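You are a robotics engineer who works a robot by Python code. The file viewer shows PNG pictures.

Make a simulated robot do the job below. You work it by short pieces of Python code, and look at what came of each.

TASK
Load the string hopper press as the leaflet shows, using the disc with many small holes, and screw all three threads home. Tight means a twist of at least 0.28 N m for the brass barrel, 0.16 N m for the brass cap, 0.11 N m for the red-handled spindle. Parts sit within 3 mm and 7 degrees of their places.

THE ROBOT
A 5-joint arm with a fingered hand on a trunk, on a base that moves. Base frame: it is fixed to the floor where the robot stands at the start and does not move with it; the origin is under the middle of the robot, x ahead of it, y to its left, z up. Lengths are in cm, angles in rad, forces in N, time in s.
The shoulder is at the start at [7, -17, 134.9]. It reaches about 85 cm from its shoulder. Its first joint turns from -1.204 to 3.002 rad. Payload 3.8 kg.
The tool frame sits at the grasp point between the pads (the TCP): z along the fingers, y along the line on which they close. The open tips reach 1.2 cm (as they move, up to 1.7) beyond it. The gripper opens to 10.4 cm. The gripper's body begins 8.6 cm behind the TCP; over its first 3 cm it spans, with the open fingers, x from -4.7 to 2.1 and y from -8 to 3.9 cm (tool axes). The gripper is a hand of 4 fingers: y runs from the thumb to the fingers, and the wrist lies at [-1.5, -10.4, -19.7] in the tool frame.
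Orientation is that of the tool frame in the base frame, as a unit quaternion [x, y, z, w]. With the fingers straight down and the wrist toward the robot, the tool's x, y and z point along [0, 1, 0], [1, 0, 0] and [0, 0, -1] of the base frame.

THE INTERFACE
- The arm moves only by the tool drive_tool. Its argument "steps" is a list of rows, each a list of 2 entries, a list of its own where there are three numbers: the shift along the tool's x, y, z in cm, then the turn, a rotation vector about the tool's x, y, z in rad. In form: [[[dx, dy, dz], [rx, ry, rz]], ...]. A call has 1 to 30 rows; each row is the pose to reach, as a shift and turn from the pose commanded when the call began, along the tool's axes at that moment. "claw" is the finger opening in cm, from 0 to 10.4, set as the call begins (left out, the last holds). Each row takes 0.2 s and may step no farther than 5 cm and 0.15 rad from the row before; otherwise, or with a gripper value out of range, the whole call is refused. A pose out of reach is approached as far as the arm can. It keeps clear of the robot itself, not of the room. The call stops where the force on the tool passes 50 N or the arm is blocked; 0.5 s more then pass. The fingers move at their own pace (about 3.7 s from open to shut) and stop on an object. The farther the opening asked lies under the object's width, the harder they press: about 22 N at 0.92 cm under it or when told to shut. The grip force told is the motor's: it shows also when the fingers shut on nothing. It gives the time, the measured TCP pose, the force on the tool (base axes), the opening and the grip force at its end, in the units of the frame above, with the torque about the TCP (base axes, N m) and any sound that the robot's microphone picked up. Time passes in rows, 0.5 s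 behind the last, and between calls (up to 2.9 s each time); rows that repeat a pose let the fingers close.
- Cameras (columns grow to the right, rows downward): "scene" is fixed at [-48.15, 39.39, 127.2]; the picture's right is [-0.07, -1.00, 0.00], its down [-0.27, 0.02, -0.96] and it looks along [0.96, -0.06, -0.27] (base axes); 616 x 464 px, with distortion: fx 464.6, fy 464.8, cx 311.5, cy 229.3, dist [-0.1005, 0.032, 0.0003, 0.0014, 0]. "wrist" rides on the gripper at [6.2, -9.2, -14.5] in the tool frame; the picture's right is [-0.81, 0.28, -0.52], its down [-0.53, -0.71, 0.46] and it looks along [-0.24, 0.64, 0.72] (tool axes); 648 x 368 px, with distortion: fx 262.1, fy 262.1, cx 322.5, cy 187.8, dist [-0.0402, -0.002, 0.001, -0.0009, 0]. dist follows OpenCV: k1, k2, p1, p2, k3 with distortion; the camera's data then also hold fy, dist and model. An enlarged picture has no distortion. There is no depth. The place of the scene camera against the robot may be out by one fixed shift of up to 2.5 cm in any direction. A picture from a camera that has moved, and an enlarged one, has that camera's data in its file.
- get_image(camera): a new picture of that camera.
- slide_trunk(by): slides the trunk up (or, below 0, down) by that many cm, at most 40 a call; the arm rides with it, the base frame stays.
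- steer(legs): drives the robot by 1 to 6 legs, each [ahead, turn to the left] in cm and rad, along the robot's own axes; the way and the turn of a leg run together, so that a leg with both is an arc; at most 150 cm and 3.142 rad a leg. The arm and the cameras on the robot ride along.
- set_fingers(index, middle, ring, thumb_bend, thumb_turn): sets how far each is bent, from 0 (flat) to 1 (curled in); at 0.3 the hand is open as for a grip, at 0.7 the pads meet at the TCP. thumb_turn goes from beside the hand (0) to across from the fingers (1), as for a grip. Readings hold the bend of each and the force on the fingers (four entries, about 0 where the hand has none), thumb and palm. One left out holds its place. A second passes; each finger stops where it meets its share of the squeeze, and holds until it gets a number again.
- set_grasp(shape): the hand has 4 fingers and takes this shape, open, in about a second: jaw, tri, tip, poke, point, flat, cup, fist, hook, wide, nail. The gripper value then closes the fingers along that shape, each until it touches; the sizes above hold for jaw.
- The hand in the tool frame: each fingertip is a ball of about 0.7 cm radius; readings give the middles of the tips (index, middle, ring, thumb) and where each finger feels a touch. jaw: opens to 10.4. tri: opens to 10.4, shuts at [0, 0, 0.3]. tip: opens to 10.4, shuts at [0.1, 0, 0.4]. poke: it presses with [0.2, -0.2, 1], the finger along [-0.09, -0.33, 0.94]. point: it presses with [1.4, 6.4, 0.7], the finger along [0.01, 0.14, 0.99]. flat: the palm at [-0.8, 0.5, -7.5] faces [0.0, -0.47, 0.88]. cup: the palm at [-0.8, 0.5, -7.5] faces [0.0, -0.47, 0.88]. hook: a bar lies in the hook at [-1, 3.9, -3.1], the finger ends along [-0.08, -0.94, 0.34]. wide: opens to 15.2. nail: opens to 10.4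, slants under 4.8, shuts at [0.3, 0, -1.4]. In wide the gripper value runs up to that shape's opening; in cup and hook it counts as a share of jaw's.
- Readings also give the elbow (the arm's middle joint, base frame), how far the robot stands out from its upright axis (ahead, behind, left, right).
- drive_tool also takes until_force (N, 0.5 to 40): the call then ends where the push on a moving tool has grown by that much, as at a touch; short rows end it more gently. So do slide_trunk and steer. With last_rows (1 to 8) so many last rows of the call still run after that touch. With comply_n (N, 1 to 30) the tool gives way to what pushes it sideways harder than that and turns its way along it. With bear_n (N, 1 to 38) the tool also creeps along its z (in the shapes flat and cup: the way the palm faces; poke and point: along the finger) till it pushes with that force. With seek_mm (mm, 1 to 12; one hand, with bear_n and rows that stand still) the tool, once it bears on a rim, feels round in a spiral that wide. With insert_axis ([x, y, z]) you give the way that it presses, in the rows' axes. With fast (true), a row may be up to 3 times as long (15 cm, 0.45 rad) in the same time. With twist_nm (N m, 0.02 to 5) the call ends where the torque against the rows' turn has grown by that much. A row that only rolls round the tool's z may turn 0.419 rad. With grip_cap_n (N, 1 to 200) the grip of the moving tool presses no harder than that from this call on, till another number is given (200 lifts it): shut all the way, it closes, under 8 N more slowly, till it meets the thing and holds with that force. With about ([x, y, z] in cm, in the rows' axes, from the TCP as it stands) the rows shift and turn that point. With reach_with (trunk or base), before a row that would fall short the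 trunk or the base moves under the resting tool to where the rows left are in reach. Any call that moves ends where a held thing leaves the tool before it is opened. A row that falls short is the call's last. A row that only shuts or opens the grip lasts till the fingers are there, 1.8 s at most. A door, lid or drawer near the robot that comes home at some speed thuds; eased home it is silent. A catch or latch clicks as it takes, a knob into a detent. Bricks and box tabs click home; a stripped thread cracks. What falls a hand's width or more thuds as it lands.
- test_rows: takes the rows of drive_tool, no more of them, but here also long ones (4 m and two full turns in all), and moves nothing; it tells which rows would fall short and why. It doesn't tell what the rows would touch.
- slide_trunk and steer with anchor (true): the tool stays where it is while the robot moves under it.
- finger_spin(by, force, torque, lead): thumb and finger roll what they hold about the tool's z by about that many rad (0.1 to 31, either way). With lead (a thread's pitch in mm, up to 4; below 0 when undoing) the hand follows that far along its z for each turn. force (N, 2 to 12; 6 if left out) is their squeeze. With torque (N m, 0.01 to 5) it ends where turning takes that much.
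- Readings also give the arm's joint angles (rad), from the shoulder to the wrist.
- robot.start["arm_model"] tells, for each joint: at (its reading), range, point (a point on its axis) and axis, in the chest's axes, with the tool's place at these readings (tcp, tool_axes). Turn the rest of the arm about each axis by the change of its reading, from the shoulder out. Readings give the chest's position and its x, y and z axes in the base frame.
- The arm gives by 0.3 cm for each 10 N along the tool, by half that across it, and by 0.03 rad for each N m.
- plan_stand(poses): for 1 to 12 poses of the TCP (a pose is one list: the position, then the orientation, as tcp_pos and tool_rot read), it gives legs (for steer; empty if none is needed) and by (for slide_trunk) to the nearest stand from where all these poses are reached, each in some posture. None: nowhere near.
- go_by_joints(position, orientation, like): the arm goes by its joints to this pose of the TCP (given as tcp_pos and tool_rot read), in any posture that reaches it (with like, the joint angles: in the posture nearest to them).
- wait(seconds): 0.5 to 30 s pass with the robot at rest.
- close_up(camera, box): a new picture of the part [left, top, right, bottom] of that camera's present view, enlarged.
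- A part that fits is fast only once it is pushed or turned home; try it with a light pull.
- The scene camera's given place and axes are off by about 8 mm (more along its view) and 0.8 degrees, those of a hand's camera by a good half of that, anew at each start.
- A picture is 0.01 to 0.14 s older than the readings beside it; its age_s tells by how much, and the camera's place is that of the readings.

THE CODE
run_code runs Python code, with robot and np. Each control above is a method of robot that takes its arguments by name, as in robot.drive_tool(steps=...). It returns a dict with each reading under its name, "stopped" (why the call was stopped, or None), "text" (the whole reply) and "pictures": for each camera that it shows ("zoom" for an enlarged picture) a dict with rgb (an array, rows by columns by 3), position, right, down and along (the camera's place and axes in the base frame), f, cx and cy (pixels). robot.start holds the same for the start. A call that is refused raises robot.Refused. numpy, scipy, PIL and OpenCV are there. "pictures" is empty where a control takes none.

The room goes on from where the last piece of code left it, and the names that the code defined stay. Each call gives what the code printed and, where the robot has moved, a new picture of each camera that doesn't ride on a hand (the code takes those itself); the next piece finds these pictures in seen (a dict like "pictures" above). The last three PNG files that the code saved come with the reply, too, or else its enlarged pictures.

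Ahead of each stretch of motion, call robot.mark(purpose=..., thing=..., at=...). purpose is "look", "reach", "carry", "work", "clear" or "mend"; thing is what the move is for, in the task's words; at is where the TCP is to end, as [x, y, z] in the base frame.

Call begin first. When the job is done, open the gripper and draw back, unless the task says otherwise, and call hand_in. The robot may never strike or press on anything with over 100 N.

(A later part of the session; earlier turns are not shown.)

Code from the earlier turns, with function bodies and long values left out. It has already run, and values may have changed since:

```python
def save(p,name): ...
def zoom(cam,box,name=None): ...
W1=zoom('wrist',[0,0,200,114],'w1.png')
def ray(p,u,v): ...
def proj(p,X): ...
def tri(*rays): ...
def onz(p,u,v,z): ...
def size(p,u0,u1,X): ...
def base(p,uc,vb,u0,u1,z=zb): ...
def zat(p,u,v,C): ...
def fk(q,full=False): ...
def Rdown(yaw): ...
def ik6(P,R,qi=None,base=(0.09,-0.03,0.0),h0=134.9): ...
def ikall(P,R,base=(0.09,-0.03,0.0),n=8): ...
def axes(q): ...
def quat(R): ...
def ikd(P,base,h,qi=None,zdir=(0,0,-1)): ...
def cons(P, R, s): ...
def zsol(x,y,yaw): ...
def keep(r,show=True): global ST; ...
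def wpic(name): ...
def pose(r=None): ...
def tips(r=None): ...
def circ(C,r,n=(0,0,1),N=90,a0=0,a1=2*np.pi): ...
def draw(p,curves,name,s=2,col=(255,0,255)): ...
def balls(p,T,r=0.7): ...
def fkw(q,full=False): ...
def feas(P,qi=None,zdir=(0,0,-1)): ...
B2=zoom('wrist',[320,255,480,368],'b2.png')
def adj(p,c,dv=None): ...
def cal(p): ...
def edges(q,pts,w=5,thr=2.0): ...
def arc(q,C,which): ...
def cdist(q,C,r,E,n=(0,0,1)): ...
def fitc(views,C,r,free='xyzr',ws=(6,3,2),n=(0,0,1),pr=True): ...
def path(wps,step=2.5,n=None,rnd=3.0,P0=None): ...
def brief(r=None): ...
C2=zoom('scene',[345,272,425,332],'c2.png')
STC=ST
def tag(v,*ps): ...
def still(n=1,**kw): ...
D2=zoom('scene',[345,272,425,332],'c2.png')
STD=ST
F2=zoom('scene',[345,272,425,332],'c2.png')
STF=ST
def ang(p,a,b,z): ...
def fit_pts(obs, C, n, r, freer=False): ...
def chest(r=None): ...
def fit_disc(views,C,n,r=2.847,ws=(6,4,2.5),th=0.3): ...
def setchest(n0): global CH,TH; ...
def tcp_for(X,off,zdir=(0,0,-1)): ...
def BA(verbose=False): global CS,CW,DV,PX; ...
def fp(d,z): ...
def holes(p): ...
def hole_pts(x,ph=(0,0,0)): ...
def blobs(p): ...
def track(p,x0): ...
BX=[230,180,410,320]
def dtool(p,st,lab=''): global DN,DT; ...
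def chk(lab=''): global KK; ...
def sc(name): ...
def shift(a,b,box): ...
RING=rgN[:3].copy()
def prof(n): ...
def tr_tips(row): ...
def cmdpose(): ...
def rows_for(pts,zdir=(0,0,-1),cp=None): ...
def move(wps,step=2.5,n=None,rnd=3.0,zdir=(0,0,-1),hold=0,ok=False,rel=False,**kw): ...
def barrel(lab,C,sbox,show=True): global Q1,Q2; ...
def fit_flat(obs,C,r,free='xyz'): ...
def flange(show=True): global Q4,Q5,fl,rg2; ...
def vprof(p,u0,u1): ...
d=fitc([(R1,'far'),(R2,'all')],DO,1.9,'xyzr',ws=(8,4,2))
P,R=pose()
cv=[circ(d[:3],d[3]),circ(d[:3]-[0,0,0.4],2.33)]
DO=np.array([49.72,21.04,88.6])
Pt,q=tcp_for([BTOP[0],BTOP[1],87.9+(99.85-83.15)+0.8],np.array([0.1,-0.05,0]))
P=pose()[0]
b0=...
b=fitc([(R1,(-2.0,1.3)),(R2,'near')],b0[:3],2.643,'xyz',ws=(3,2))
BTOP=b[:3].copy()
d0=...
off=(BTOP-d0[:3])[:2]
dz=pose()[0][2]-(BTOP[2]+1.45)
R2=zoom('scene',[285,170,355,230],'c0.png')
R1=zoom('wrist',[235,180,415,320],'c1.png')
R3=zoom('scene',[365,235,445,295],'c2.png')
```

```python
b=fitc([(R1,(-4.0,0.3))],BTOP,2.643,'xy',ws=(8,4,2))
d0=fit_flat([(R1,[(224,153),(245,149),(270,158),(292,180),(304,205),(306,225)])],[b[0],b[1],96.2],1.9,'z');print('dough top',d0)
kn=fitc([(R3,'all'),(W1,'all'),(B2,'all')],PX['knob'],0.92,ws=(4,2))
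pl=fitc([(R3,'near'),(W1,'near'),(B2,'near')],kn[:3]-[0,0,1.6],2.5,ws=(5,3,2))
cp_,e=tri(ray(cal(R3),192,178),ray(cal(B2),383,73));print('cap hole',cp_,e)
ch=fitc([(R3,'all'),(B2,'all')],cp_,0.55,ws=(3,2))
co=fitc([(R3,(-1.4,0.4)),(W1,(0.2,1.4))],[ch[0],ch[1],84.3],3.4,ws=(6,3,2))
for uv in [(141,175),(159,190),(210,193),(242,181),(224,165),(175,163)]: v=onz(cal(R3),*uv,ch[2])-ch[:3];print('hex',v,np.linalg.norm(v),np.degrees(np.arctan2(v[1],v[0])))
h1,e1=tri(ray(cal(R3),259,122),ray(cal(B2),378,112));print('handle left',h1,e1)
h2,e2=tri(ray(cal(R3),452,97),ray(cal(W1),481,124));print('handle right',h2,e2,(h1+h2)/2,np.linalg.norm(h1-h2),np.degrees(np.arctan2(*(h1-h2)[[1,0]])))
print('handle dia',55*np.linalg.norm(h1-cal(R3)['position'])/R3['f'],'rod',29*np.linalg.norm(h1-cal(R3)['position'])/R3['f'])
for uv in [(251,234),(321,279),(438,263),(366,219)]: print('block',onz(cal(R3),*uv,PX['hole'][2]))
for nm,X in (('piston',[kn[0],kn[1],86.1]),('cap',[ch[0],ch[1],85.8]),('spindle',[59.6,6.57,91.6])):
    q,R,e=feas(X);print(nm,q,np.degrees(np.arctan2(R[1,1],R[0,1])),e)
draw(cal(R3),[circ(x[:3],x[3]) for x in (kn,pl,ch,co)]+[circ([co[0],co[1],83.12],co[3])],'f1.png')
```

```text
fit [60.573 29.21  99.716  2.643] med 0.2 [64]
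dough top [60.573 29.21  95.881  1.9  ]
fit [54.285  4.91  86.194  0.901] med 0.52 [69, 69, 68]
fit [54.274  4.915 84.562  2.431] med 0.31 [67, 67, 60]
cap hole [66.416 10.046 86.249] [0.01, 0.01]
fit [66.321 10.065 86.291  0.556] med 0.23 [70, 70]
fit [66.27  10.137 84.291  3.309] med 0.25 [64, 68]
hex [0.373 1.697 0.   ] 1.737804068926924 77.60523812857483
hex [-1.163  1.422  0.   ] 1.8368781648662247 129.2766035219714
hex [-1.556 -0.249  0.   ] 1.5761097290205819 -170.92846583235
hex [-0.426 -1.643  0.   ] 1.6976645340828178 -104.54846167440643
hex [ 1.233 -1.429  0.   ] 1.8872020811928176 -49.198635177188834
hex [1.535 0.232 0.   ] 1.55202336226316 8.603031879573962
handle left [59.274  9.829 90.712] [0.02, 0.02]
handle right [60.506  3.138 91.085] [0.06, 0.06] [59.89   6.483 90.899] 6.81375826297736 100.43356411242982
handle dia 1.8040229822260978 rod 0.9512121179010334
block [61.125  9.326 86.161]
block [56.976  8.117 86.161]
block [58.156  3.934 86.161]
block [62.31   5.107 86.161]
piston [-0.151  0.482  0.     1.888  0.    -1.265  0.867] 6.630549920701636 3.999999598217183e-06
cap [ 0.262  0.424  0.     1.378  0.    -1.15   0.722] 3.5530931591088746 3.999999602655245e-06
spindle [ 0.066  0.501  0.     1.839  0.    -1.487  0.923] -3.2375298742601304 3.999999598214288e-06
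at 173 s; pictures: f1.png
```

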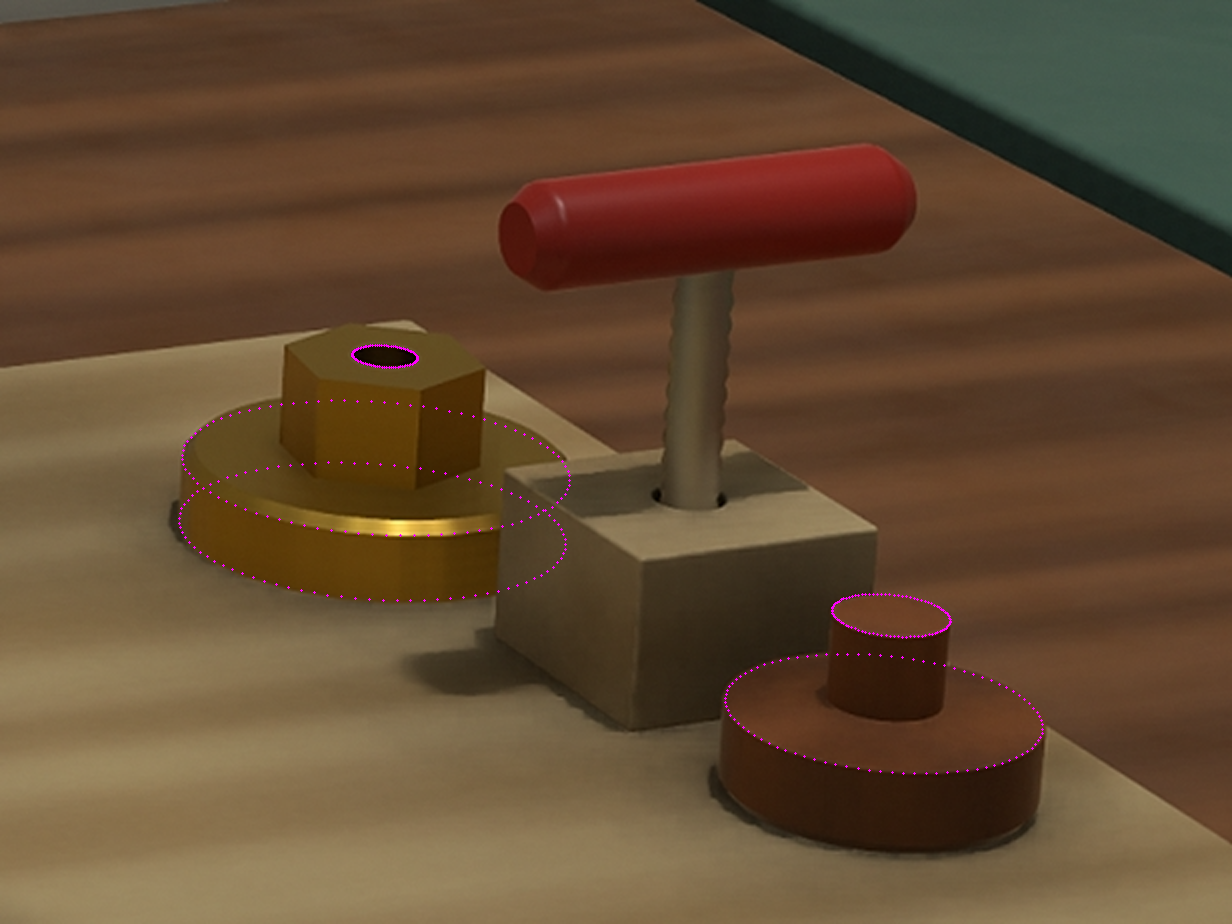

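```python
def onx(p,st,u,v,x):
    o,d=ray(cal(p),u,v);P,R=pose(st);o=R.T@(o-P);d=R.T@d;return o+d*(x-o[0])/d[0]
print('w3.06 PIP',onx(F2,STF,157,151,1.7),'DIP',onx(F2,STF,178,239,1.6),'thumb IP',onx(F2,STF,387,271,0.9))
print('w5.0 PIP',onx(D2,STD,116,123,1.7),'DIP',onx(D2,STD,127,208,1.6),'thumb IP',onx(D2,STD,396,259,0.9),'ring PIP',onx(D2,STD,260,100,-1.7),'ring DIP',onx(D2,STD,336,98,-1.7))
print('w7 PIP',onx(C2,STC,114,81,1.7),'DIP',onx(C2,STC,113,164,1.6),'thumb IP',onx(C2,STC,424,230,0.9),'ring PIP',onx(C2,STC,255,64,-1.7),'ring DIP',onx(C2,STC,331,81,-1.7))
```

```text
w3.06 PIP [ 1.7    3.738 -3.339] DIP [ 1.6    2.977 -0.901] thumb IP [ 0.9   -3.208 -1.708]
w5.0 PIP [ 1.7    4.42  -3.412] DIP [ 1.6    4.003 -0.939] thumb IP [ 0.9   -4.133 -1.735] ring PIP [-1.7    1.926 -3.738] ring DIP [-1.7   -0.497 -4.487]
w7 PIP [ 1.7    4.666 -3.768] DIP [ 1.6    4.662 -1.241] thumb IP [ 0.9   -4.827 -1.961] ring PIP [-1.7    2.274 -3.899] ring DIP [-1.7   -0.198 -4.081]
at 173 s; pictures: none, as the robot has not moved
```

```python
KN=kn[:3].copy()
robot.mark(purpose='reach',thing='piston',at=[KN[0],KN[1],86.1])
P=pose()[0]
r=move([[P[0]-0.3,P[1]-1,102.8],[58.3,21.5,102.3],[KN[0]-1.3,KN[1]-0.1,95.5],[KN[0]-0.6,KN[1]-0.07,88.2]],n=16,rnd=3,claw=2.8)
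U1=zoom('wrist',[250,170,430,310],'c1.png');U2=zoom('scene',[385,230,465,295],'c2.png')
k=fitc([(U1,'all'),(U2,'all')],KN,0.9,'xyz',ws=(6,3,2));P,R=pose();print(R.T@(k[:3]-P))
pl=fitc([(U1,(-2.5,0.6)),(U2,'near')],k[:3]-[0,0,1.63],2.43,'xyz',ws=(5,3,2))
draw(cal(U1),[circ(k[:3],0.9),circ(pl[:3],2.43)],'c1.png',s=1.5)
```

```text
16 rows
t 176.4 stopped None P [53.65  5.   88.26] z [-0.006 -0.    -1.   ] yaw 0.083 F [0.5, -0.1, -0.5] T [0.02, 0.02, -0.01]
grip_width: 2.63 | grasp_force: 0.1 | shape: tri | bend: [0.59, 0.6, 0.95, 0.61, 1.0] | finger forces: [0.0, 0.1, 0.1, 0.0, 0.0, 0.1] | fingertips: [[0.92, 2.02, 0.43], [-0.92, 2.09, 0.39], [-2.47, -0.69, -5.57], [-0.02, -2.22, 0.31]] | joint angles: [-0.148, 0.492, 0.0, 1.97, 0.0, -1.365, 0.895] | joints allow a turn about the tool's z of: [0.0, 0.0]
fit [54.31   5.046 86.188  0.9  ] med 0.27 [67, 59]
[-0.01   0.674  2.069]
fit [54.268  5.092 84.63   2.43 ] med 0.51 [65, 53]
at 176 s; pictures: scene, c2.png, c1.png
```

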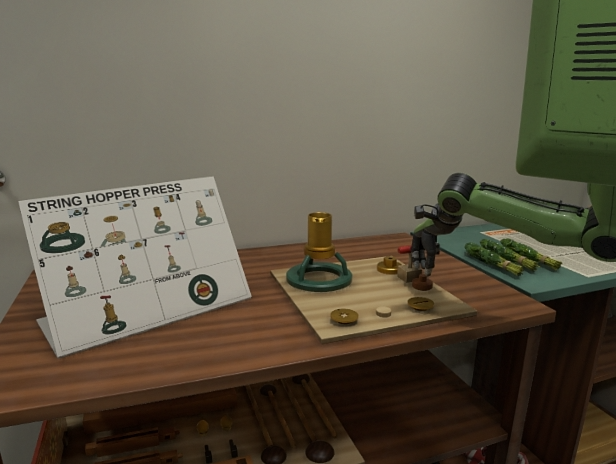

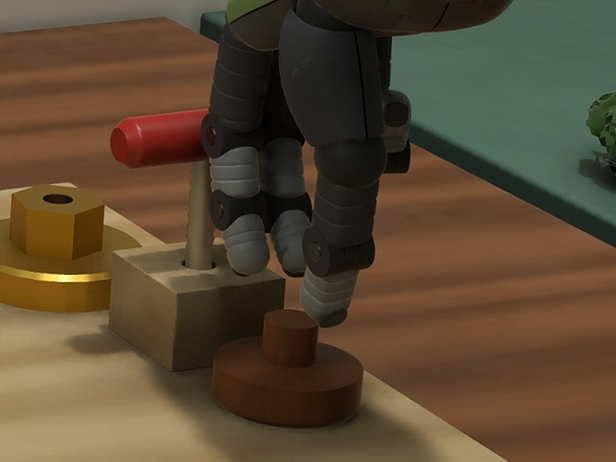

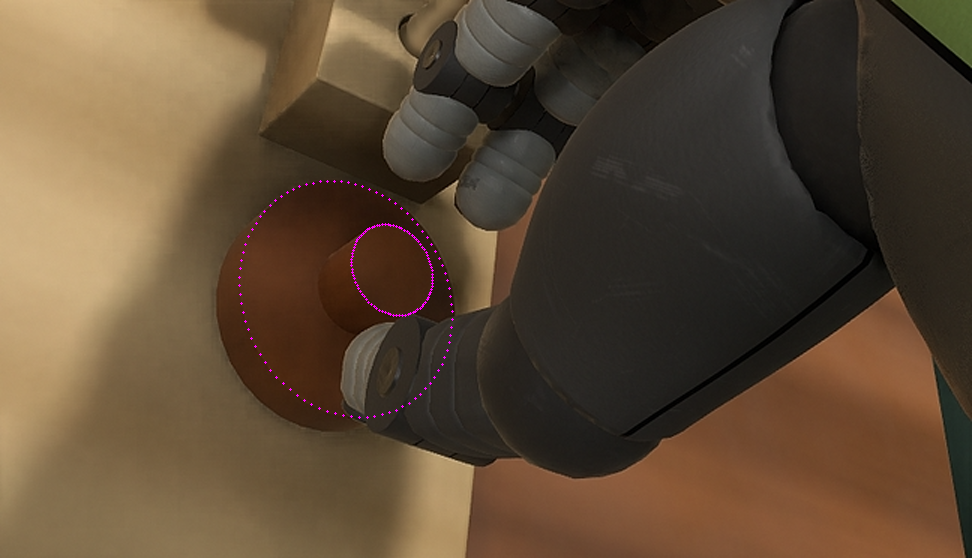

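```python
P,R=pose();d=R@[0,0.5,0];dz=P[2]-86.08
r=move([d*0.5+[0,0,-1.2],d+[0,0,-dz]],rel=True,n=4,rnd=0.5,claw=2.4)
r=still(3,claw=0.6,grip_cap_n=4)
U1=zoom('wrist',[250,170,430,310],'c0.png')
assert 0.9<ST['grip_width']<2.0 and ST['finger forces'][4]>2
P,R=pose()
Pt,q=tcp_for([BTOP[0],BTOP[1],P[2]+(BTOP[2]-83.13)+0.7],np.array([0.05,0.1,0]));print(Pt,q)
robot.mark(purpose='carry',thing='piston',at=[Pt[0],Pt[1],100.4])
r=move([[P[0]-0.2,P[1],P[2]+0.7],[P[0]-1.0,P[1],P[2]+2],[P[0]-1.0,P[1]+1.5,97],[58,21,Pt[2]+1.2],[Pt[0],Pt[1],Pt[2]+1.2],Pt],n=20,rnd=4)
U1=zoom('wrist',[250,180,430,320],'c1.png');U2=zoom('scene',[285,175,355,235],'c2.png')
```

```text
4 rows
t 177.7 stopped None P [53.98  4.77 85.99] z [-0.     0.003 -1.   ] yaw 0.116 F [-0.9, -0.6, 0.7] T [-0.02, -0.02, -0.01]
grip_width: 2.52 | grasp_force: 0.1 | shape: tri | bend: [0.61, 0.62, 0.95, 0.6, 1.0] | finger forces: [0.1, 1.4, 0.1, 0.0, 0.0, 0.0] | fingertips: [[0.93, 1.94, 0.42], [-0.89, 1.73, 0.29], [-2.47, -0.69, -5.57], [0.01, -2.07, 0.36]] | touch: [-, [-0.82, 3.84, -0.11], -, -] | joint angles: [-0.162, 0.485, 0.0, 1.897, 0.0, -1.264, 0.874] | joints allow a turn about the tool's z of: [0.0, 0.0]
t 179.3 stopped None P [54.02  4.81 86.01] z [-0.     0.003 -1.   ] yaw 0.113 F [-0.5, -0.2, 1.2] T [0.04, -0.02, -0.01]
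mean force: [-0.18, 0.07, 0.47] | grip_width: 1.09 | grasp_force: 3.5 | shape: tri | bend: [0.66, 0.66, 0.98, 0.65, 1.0] | finger forces: [1.8, 0.9, 0.1, 0.0, 2.2, 0.0] | fingertips: [[0.95, 1.21, 0.29], [-0.89, 1.18, 0.36], [-2.47, -0.59, -6.04], [-0.09, -1.58, 0.41]] | touch: [[0.49, 0.67, 0.41], [-0.65, 0.57, 0.27], -, [0.11, -0.75, 0.25]] | joint angles: [-0.161, 0.485, 0.0, 1.897, 0.0, -1.264, 0.874] | joints allow a turn about the tool's z of: [0.0, 0.0]
[ 60.495  29.162 103.296] [ 0.621  0.131  0.     1.558  0.    -1.544  0.178]
20 rows
t 183.7 stopped None P [ 60.35  29.12 103.39] z [ 0.     0.004 -1.   ] yaw 0.569 F [-0.7, -0.2, -1.0] T [-0.01, 0.0, 0.04]
grip_width: 1.23 | grasp_force: 3.2 | shape: tri | bend: [0.66, 0.66, 0.99, 0.64, 1.0] | finger forces: [1.6, 0.5, 0.0, 0.1, 2.2, 0.1] | fingertips: [[0.91, 1.18, 0.38], [-0.91, 1.25, 0.36], [-2.49, -0.53, -6.1], [-0.09, -1.58, 0.41]] | touch: [[0.57, 0.69, 0.41], [-0.64, 0.68, 0.41], -, [0.03, -0.94, 0.31]] | joint angles: [0.614, 0.131, 0.0, 1.569, 0.0, -1.546, 0.185] | joints allow a turn about the tool's z of: [0.0, 0.0]
at 184 s; pictures: scene, c0.png, c1.png, c2.png
```

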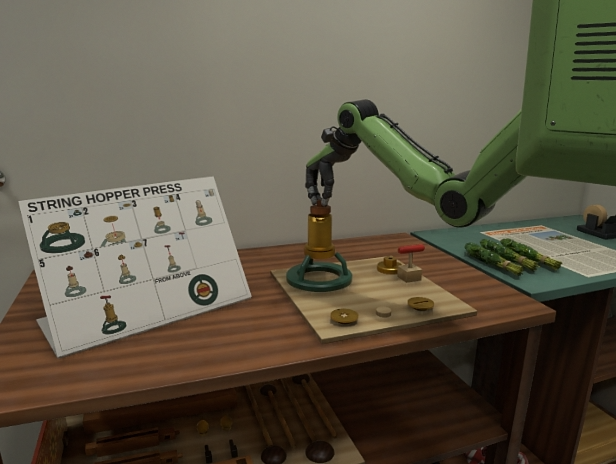

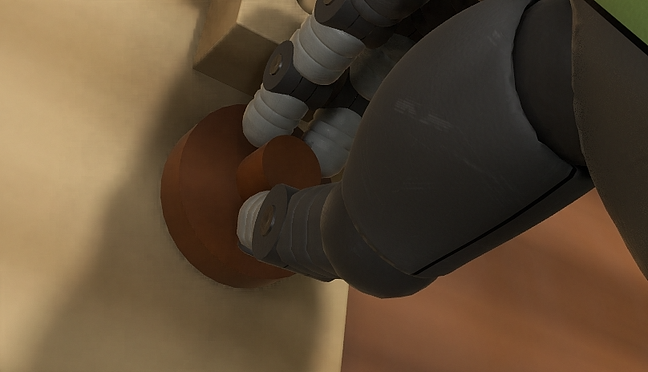

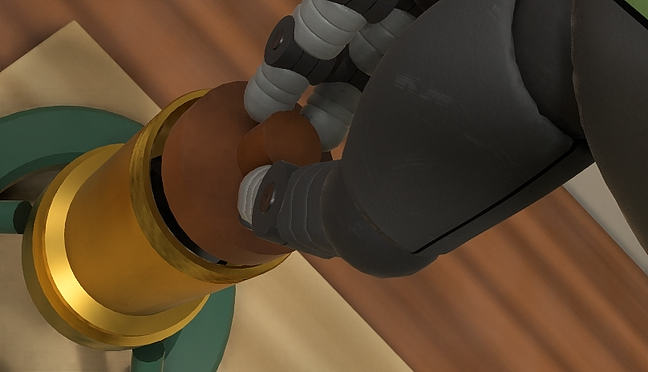

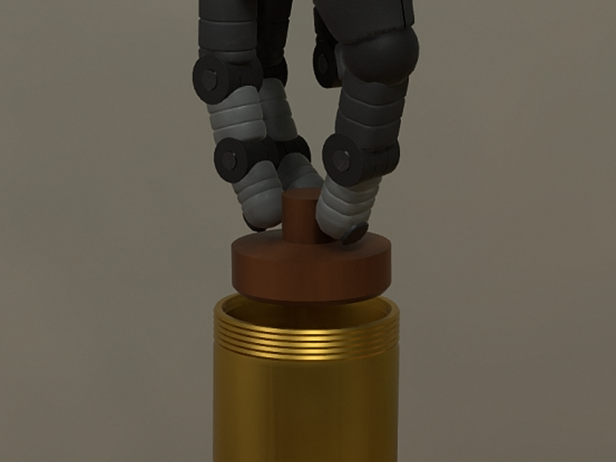

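```python
b0=fit_flat([(U1,[(200,97),(172,112),(154,145),(150,180),(163,220),(190,250),(225,267),(262,264)]),(U2,[(221,307),(240,319),(305,327),(370,321),(392,309)])],BTOP,2.643)
b=fitc([(U1,(-1.9,1.3)),(U2,'near')],b0[:3],2.643,'xyz',ws=(3,2))
d0=fit_flat([(U1,[(164,150),(162,175),(168,205),(185,234),(210,254),(235,264)]),(U2,[(233,285),(255,296),(311,302),(365,298),(389,287)])],b[:3]+[0,0,0.7],2.43)
d=fitc([(U1,(-1.2,1.0)),(U2,'near')],d0[:3],2.43,'xyz',ws=(3,2));print(d0[:3]-b0[:3],d[:3]-b[:3])
cv=[circ(b[:3],2.643),circ(d[:3],2.43),circ(d[:3]+[0,0,1.4],2.43)]
draw(cal(U1),cv,'f1.png');draw(cal(U2),cv,'f2.png')
```

```text
fit [60.607 29.255 99.691  2.643] med 0.31 [68, 70]
fit [ 60.242  29.118 100.586   2.43 ] med 0.39 [67, 55]
[-0.316 -0.114  0.81 ] [-0.365 -0.136  0.895]
at 184 s; pictures: f1.png, f2.png
```

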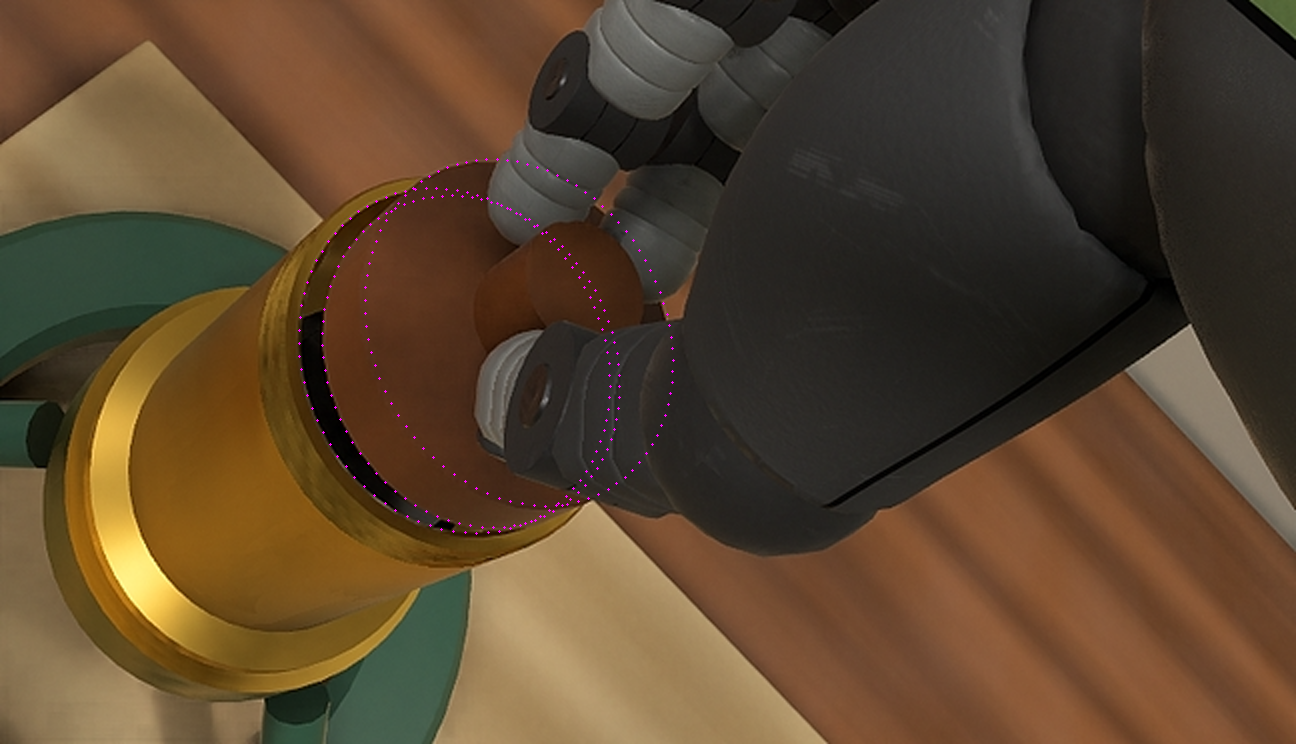

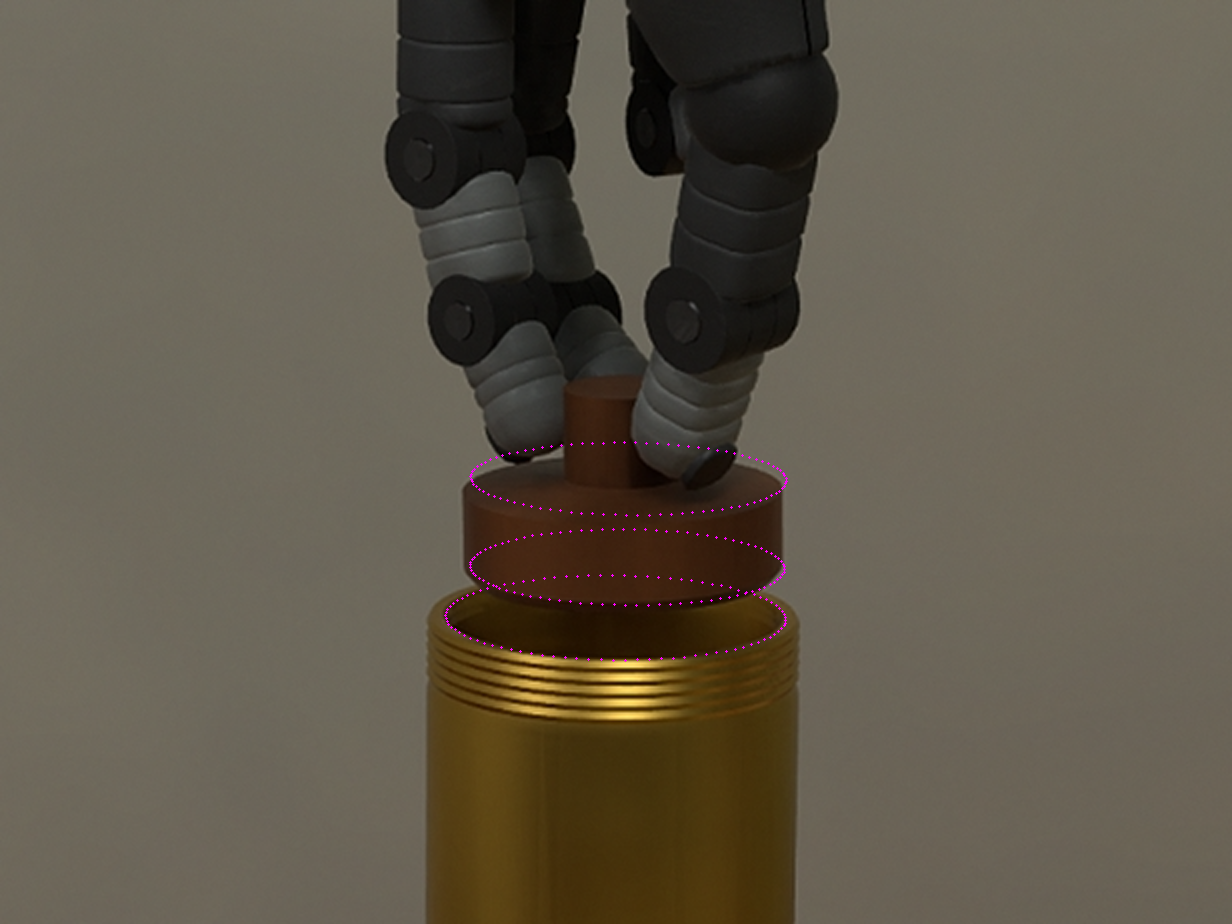

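```python
r=move([[0.28,0.11,-0.6]],rel=True,n=2)
U1=zoom('wrist',[250,180,430,320]);U2=zoom('scene',[297,187,343,225])
b=fitc([(U1,(-1.9,1.3)),(U2,'near')],b[:3],2.643,'xyz',ws=(4,3,2))
d=fitc([(U1,(-1.2,1.0)),(U2,'near')],d[:3]+[0.28,0.17,-0.6],2.43,'xyz',ws=(3,2));print(d[:3]-b[:3])
cv=[circ(b[:3],2.643),circ(b[:3]+[0,0,0.25],2.46),circ(b[:3]+[0,0,1.6],2.46)]
def bright(p,g=0.6):
    q=dict(p);q['rgb']=(255*(p['rgb']/255.)**g).astype(np.uint8);return q
draw(cal(bright(U1)),cv,'f1.png');draw(cal(bright(U2)),cv,'f2.png')
```

```text
2 rows
t 184.4 stopped None P [ 60.63  29.31 102.74] z [-0.003  0.004 -1.   ] yaw 0.567 F [0.2, 0.2, -0.2] T [0.01, -0.01, 0.0]
grip_width: 1.23 | grasp_force: 2.9 | shape: tri | bend: [0.66, 0.66, 0.99, 0.64, 1.0] | finger forces: [1.6, 0.5, 0.1, 0.0, 2.2, 0.0] | fingertips: [[0.91, 1.18, 0.38], [-0.91, 1.25, 0.36], [-2.49, -0.53, -6.1], [-0.09, -1.58, 0.41]] | touch: [[0.46, 0.67, 0.39], [-0.58, 0.69, 0.36], -, [-0.06, -0.88, 0.32]] | joint angles: [0.614, 0.131, 0.0, 1.545, 0.0, -1.522, 0.185] | joints allow a turn about the tool's z of: [0.0, 0.0]
fit [60.671 29.306 99.648  2.643] med 0.3 [66, 62]
fit [ 60.608  29.347 100.016   2.43 ] med 0.35 [70, 37]
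[-0.063  0.041  0.367]
at 184 s; pictures: scene, f1.png, f2.png
```

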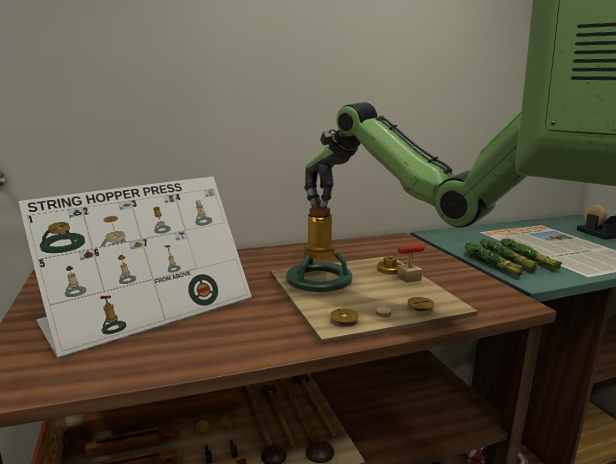

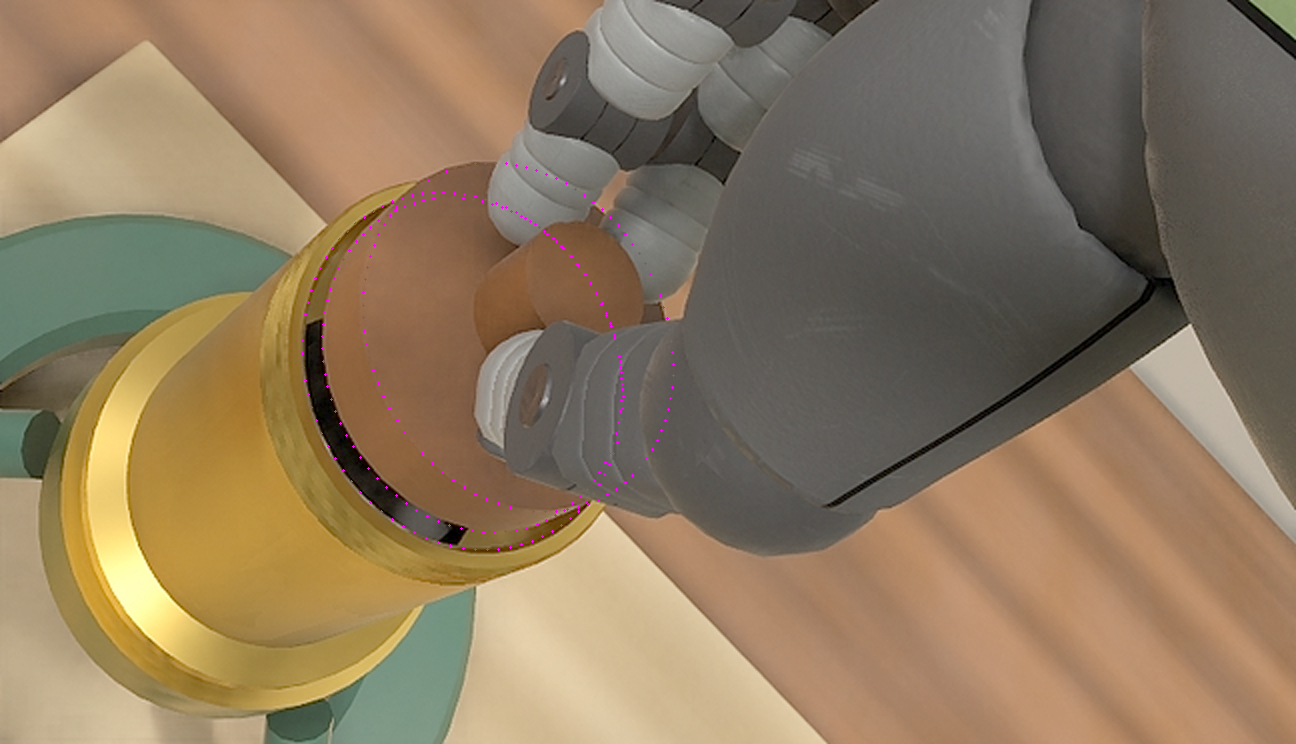

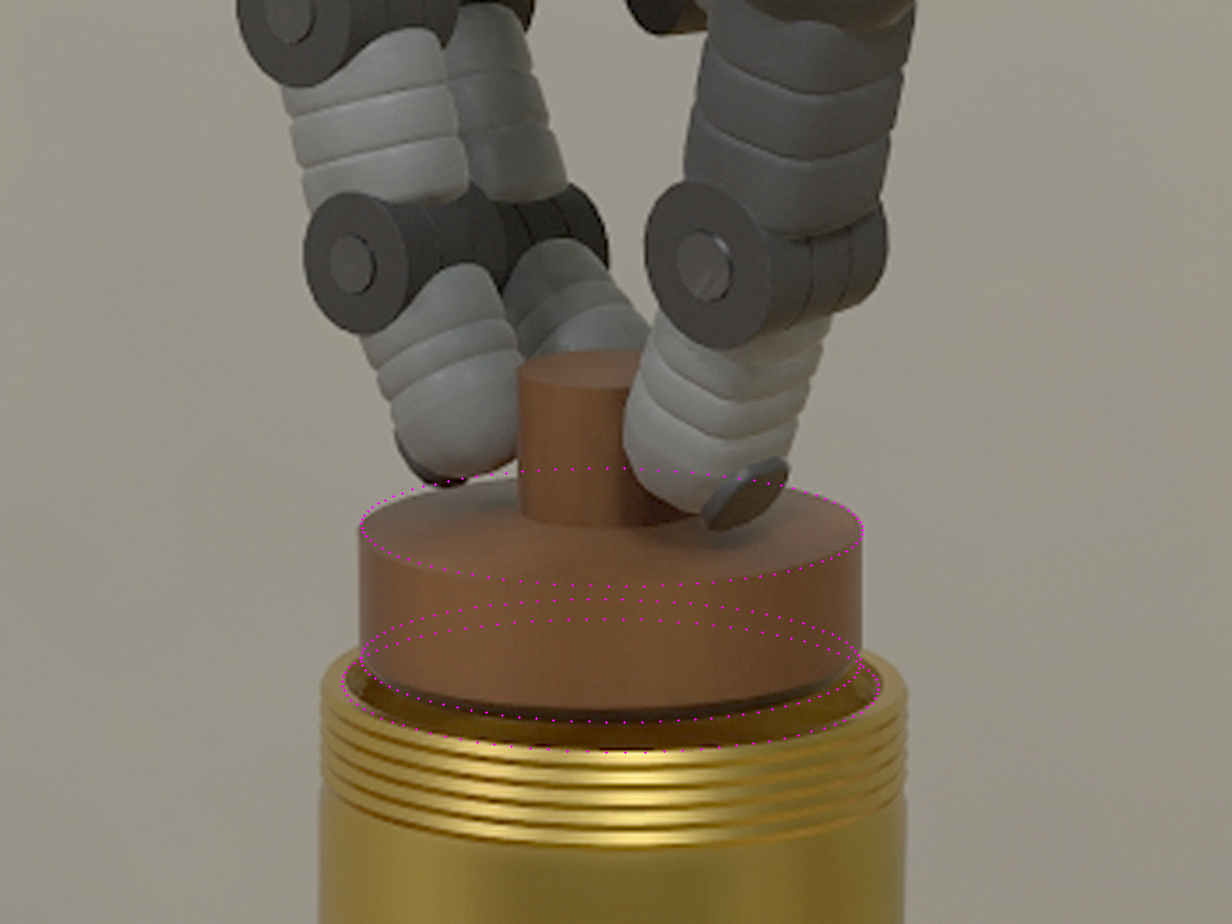

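```python
r=move([[0.02,-0.02,-2.35]],rel=True,n=6,until_force=3,ok=True)
U2=zoom('scene',[297,187,343,225],'c0.png')
assert pose()[0][2]<100.9
robot.mark(purpose='clear',thing='piston',at=pose()[0].tolist())
r=still(1,claw=2.1,grip_cap_n=200)
U1=zoom('wrist',[250,180,430,320]);save(bright(U1),'c1.png')
```

```text
6 rows
t 186.1 stopped None P [ 60.83  29.2  100.24] z [ 0.  0. -1.] yaw 0.575 F [0.2, 0.1, -0.4] T [0.0, 0.04, 0.02]
grip_width: 1.25 | grasp_force: 3.3 | shape: tri | bend: [0.67, 0.66, 0.99, 0.64, 1.0] | finger forces: [1.8, 0.3, 0.0, 0.1, 2.1, 0.0] | fingertips: [[0.83, 1.15, 0.4], [-0.91, 1.25, 0.36], [-2.49, -0.53, -6.1], [0.01, -1.56, 0.32]] | touch: [[0.55, 0.59, 0.4], [-0.6, 0.75, 0.41], -, [-0.05, -0.93, 0.3]] | joint angles: [0.585, 0.129, 0.0, 1.504, 0.0, -1.457, 0.183] | joints allow a turn about the tool's z of: [0.0, 0.0]
t 187.1 stopped None P [ 60.8   29.21 100.29] z [-0.002  0.001 -1.   ] yaw 0.574 F [-0.9, 0.5, 0.8] T [0.0, 0.0, -0.01]
mean force: [-0.37, -0.12, 0.05] | grip_width: 1.81 | grasp_force: 0.1 | shape: tri | bend: [0.64, 0.64, 0.99, 0.62, 1.0] | finger forces: [0.4, 1.5, 0.1, 0.0, 0.0, 0.0] | fingertips: [[0.91, 1.48, 0.39], [-0.9, 1.5, 0.26], [-2.49, -0.53, -6.1], [-0.01, -1.91, 0.3]] | touch: [[1.36, 2.0, 0.68], [-1.14, 2.04, 0.8], -, -] | joint angles: [0.586, 0.129, 0.0, 1.503, 0.0, -1.457, 0.183] | joints allow a turn about the tool's z of: [0.0, 0.0]
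at 187 s; pictures: scene, c0.png, c1.png
```

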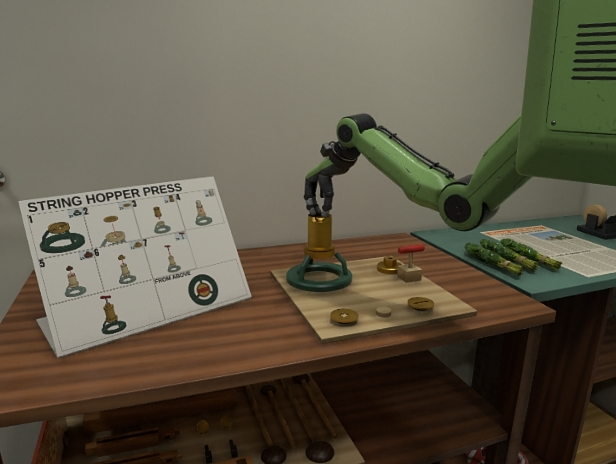

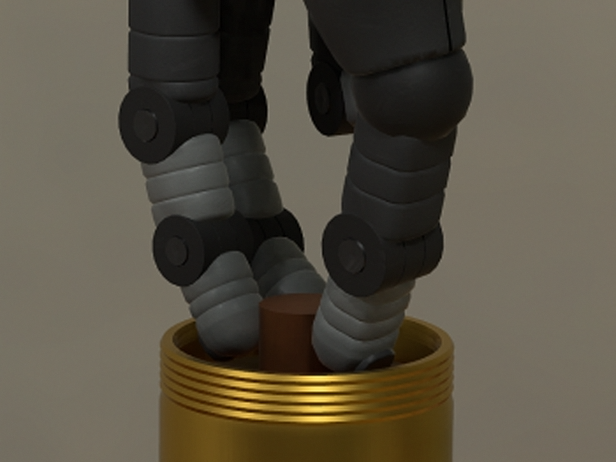

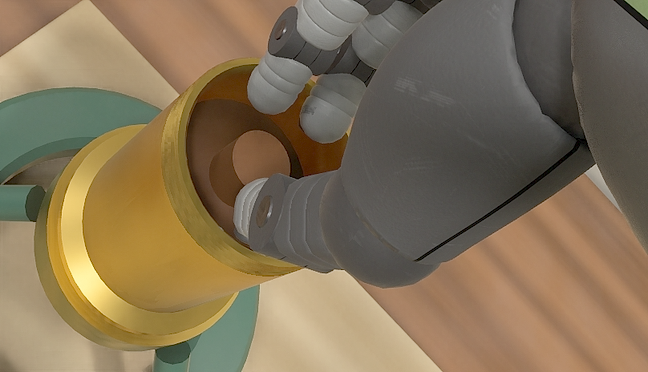

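```python
b=fitc([(U1,(-2.6,0.8))],BTOP+[0.1,0,0],2.643,'xy',ws=(6,4,2))
k0=fit_flat([(U1,[(233,160),(238,140),(256,130),(276,139),(288,158),(290,174),(240,182)])],[b[0],b[1],99.1],0.9,'z');print('knob top',k0)
CAP=np.array([66.3,10.1,86.28])
robot.mark(purpose='reach',thing='brass cap',at=[CAP[0],CAP[1],85.95])
P=pose()[0]
r=move([[P[0]-0.1,P[1]-0.1,103.2],[63.5,20,102.5],[CAP[0],CAP[1]+0.3,96],[CAP[0],CAP[1],89.5]],n=15,rnd=2.5)
X1=zoom('wrist',[240,180,420,320],'c1.png');X2=zoom('scene',[352,225,422,283],'c2.png')
k=fitc([(X1,(-2.0,0.8)),(X2,(-1.4,0.4))],co[:3],3.309,'xyz',ws=(6,3,2));P,R=pose();print(R.T@(k[:3]-P))
draw(cal(X1),[circ(k[:3],3.309),circ(k[:3]+[0,0,2.0],0.556)],'c1.png',s=1.5)
```

```text
fit [60.633 29.225 99.716  2.643] med 0.29 [66]
knob top [60.633 29.225 99.     0.9  ]
15 rows
t 190.5 stopped None P [66.25 10.12 89.52] z [-0.006 -0.    -1.   ] yaw 0.011 F [0.3, -0.6, 0.0] T [0.02, 0.01, 0.01]
grip_width: 2.07 | grasp_force: 0.0 | shape: tri | bend: [0.61, 0.62, 0.95, 0.62, 1.0] | finger forces: [0.0, 0.0, 0.1, 0.1, 0.0, 0.0] | fingertips: [[0.85, 1.78, 0.42], [-0.88, 1.69, 0.44], [-2.5, -0.79, -5.45], [-0.01, -1.91, 0.3]] | joint angles: [0.278, 0.443, 0.0, 1.489, 0.0, -1.297, 0.761] | joints allow a turn about the tool's z of: [0.0, 0.0]
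fit [66.129 10.062 84.344  3.309] med 0.49 [67, 67]
[-0.056 -0.093  5.176]
at 191 s; pictures: scene, c2.png, c1.png
```

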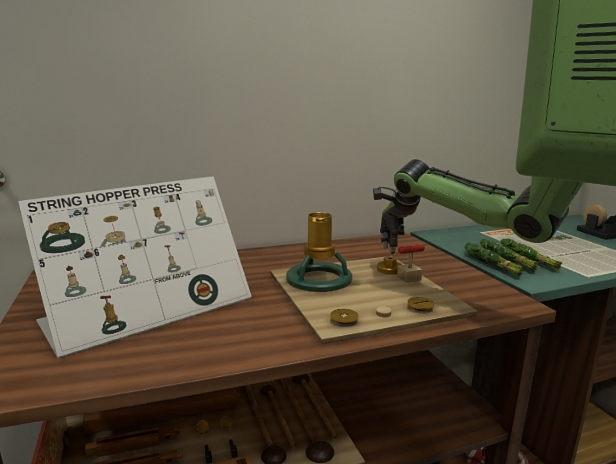

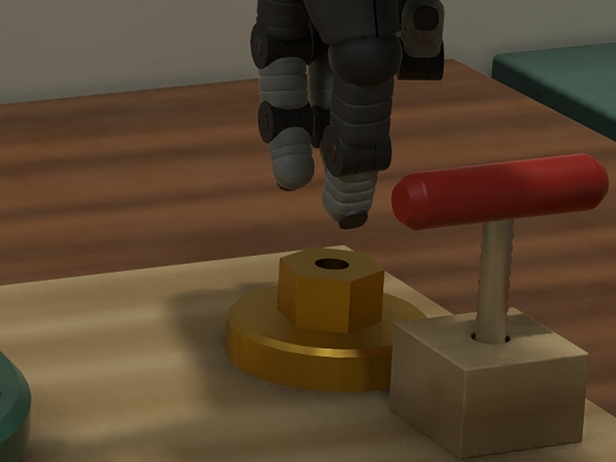

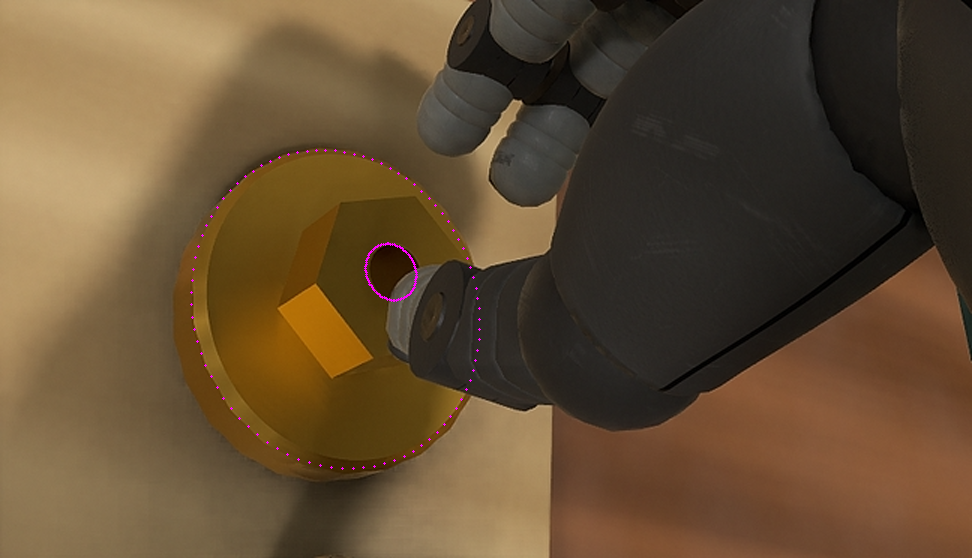

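```python
CAP=np.r_[k[:2]+[0.03,0.01],86.3]
for uv in [(342,203),(415,197),(316,284),(373,358)]: v=onz(cal(X1),uv[0]/1.5,uv[1]/1.5,CAP[2])-CAP;print('hex',np.linalg.norm(v).round(2),np.degrees(np.arctan2(v[1],v[0])).round(1))
Pt,q=tcp_for([CAP[0],CAP[1],85.95],np.array([0.03,0.12,0]))
r=move([Pt],n=6,claw=4.3,until_force=5)
r=still(3,claw=1.5,grip_cap_n=9)
X1=zoom('wrist',[240,180,420,320],'c1.png');X2=zoom('scene',[352,225,422,283],'c2.png');STX=ST
```

```text
hex 1.61 63.7
hex 1.73 2.3
hex 1.62 129.3
hex 1.75 -169.2
6 rows
t 192.6 stopped None P [66.18 10.05 85.94] z [ 0.  0. -1.] yaw 0.067 F [-1.0, 0.3, 0.1] T [0.0, -0.02, 0.01]
grip_width: 4.1 | grasp_force: 0.0 | shape: tri | bend: [0.53, 0.54, 0.95, 0.55, 1.0] | finger forces: [0.0, 0.0, 0.0, 0.0, 0.1, 0.0] | fingertips: [[0.88, 2.87, 0.39], [-0.88, 2.82, 0.42], [-2.5, -0.79, -5.45], [0.03, -2.84, 0.31]] | joint angles: [0.253, 0.424, 0.0, 1.398, 0.0, -1.161, 0.723] | joints allow a turn about the tool's z of: [0.0, 0.0]
t 194.1 stopped None P [66.2  10.03 85.89] z [-0.001 -0.001 -1.   ] yaw 0.065 F [-0.1, 0.0, -0.5] T [0.02, 0.02, 0.0]
mean force: [0.14, -0.05, -0.01] | grip_width: 2.67 | grasp_force: 6.2 | shape: tri | bend: [0.6, 0.6, 1.0, 0.6, 1.0] | finger forces: [2.8, 2.8, 0.0, 0.0, 4.6, 0.0] | fingertips: [[0.85, 1.94, 0.4], [-0.82, 1.96, 0.38], [-2.49, -0.63, -6.29], [-0.02, -2.03, 0.24]] | touch: [[0.56, 1.61, 0.42], [-0.7, 1.63, 0.42], -, [-0.18, -1.61, 0.27]] | joint angles: [0.253, 0.424, 0.0, 1.396, 0.0, -1.161, 0.723] | joints allow a turn about the tool's z of: [0.0, 0.0]
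at 194 s; pictures: scene, c1.png, c2.png
```

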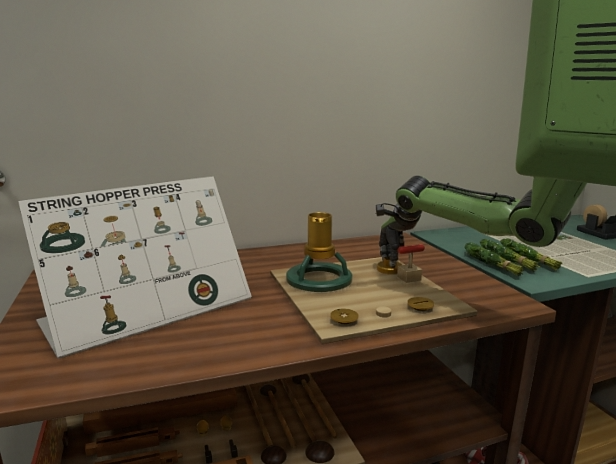

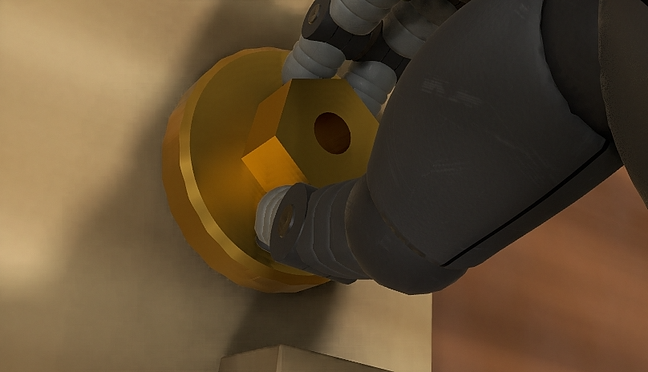

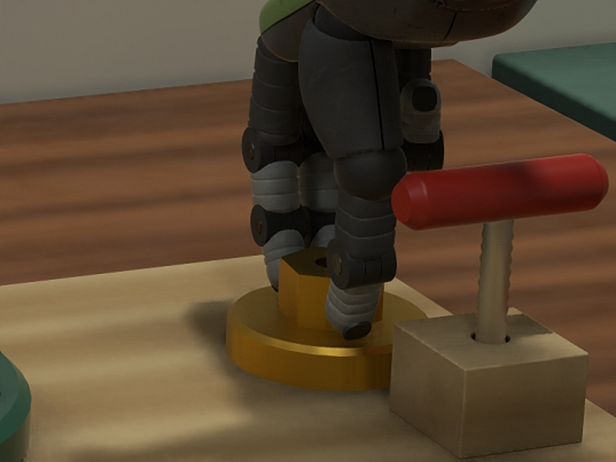

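```python
Pt,q=tcp_for([60.67,29.25,85.92+(BTOP[2]-83.13)+0.6],np.array([0.03,0.1,0]));print(Pt)
robot.mark(purpose='carry',thing='brass cap',at=[Pt[0],Pt[1],Pt[2]-0.9])
r=move([[0,0,1.0]],rel=True,n=3)
X3=zoom('wrist',[240,180,420,320],'c0.png');s_=shift(X1,X3,[245,85,365,180]);print(s_)
assert np.abs(s_).max()<8 and ST['finger forces'][4]>6
P=pose()[0]
r=move([[P[0],P[1]+1.0,96],[63.5,20,Pt[2]+1.2],[Pt[0],Pt[1],Pt[2]+1.2],Pt],n=17,rnd=4)
X1=zoom('wrist',[240,180,420,320],'c1.png');X2=zoom('scene',[293,187,347,230],'c2.png');print(shift(X3,X1,[245,85,365,180]))
```

```text
[ 60.602  29.171 103.106]
3 rows
t 195.2 stopped None P [66.11 10.11 87.02] z [-0.003 -0.    -1.   ] yaw 0.048 F [0.0, 0.1, -2.2] T [-0.01, 0.02, 0.01]
grip_width: 2.71 | grasp_force: 9.0 | shape: tri | bend: [0.6, 0.6, 1.0, 0.59, 1.0] | finger forces: [3.0, 3.5, 0.1, 0.1, 5.7, 0.0] | fingertips: [[0.96, 2.02, 0.36], [-0.82, 1.96, 0.38], [-2.5, -0.39, -6.6], [-0.02, -2.03, 0.24]] | touch: [[0.56, 1.48, 0.38], [-0.7, 1.61, 0.36], -, [-0.27, -1.47, 0.35]] | joint angles: [0.257, 0.429, 0.0, 1.431, 0.0, -1.204, 0.737] | joints allow a turn about the tool's z of: [0.0, 0.0]
[ 1.054 -0.023]
Traceback (most recent call last):
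  File "code91", line 5, in <module>
    assert np.abs(s_).max()<8 and ST['finger forces'][4]>6
           ^^^^^^^^^^^^^^^^^^^^^^^^^^^^^^^^^^^^^^^^^^^^^^^
AssertionError
at 195 s; pictures: scene, c0.png
```

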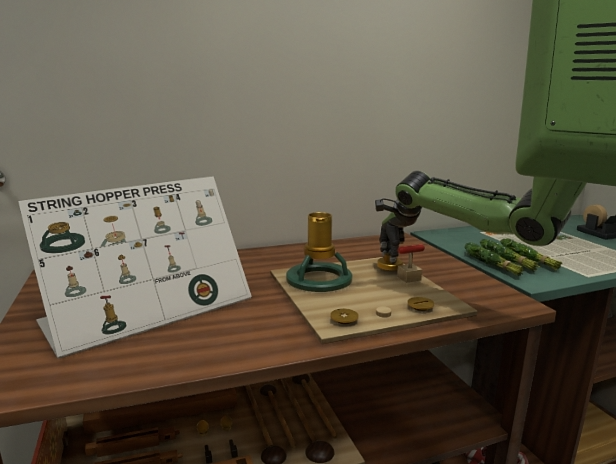

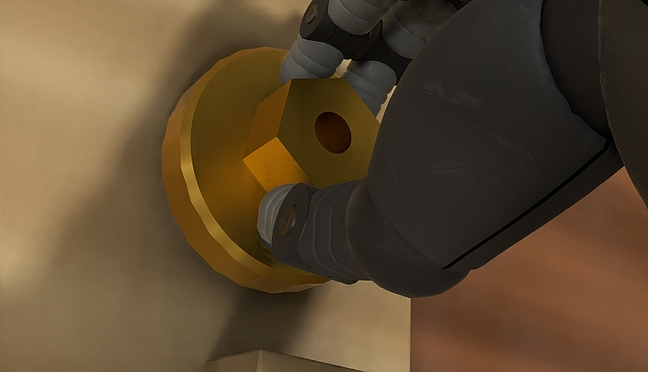

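```python
P=pose()[0]
r=move([[P[0],P[1]+1.0,96],[63.5,20,Pt[2]+1.2],[Pt[0],Pt[1],Pt[2]+1.2],Pt],n=17,rnd=4,grip_cap_n=11)
X1=zoom('wrist',[240,180,420,320],'c1.png');X2=zoom('scene',[293,187,347,230],'c2.png');print(shift(X3,X1,[245,85,365,180]))
```

```text
17 rows
t 199.0 stopped None P [ 60.66  29.08 103.19] z [-0.002 -0.004 -1.   ] yaw 0.569 F [-0.2, -0.2, -3.6] T [-0.02, -0.02, 0.0]
grip_width: 2.62 | grasp_force: 10.7 | shape: tri | bend: [0.61, 0.6, 1.0, 0.6, 1.0] | finger forces: [4.2, 4.1, 0.0, 0.1, 8.0, 0.1] | fingertips: [[0.91, 1.91, 0.41], [-0.82, 1.96, 0.38], [-2.5, -0.39, -6.6], [0.05, -1.96, 0.22]] | touch: [[0.54, 1.56, 0.38], [-0.65, 1.49, 0.36], -, [-0.17, -1.44, 0.22]] | joint angles: [0.62, 0.134, 0.0, 1.553, 0.0, -1.543, 0.18] | joints allow a turn about the tool's z of: [0.0, 0.0]
[0.159 0.648]
at 199 s; pictures: scene, c1.png, c2.png
```

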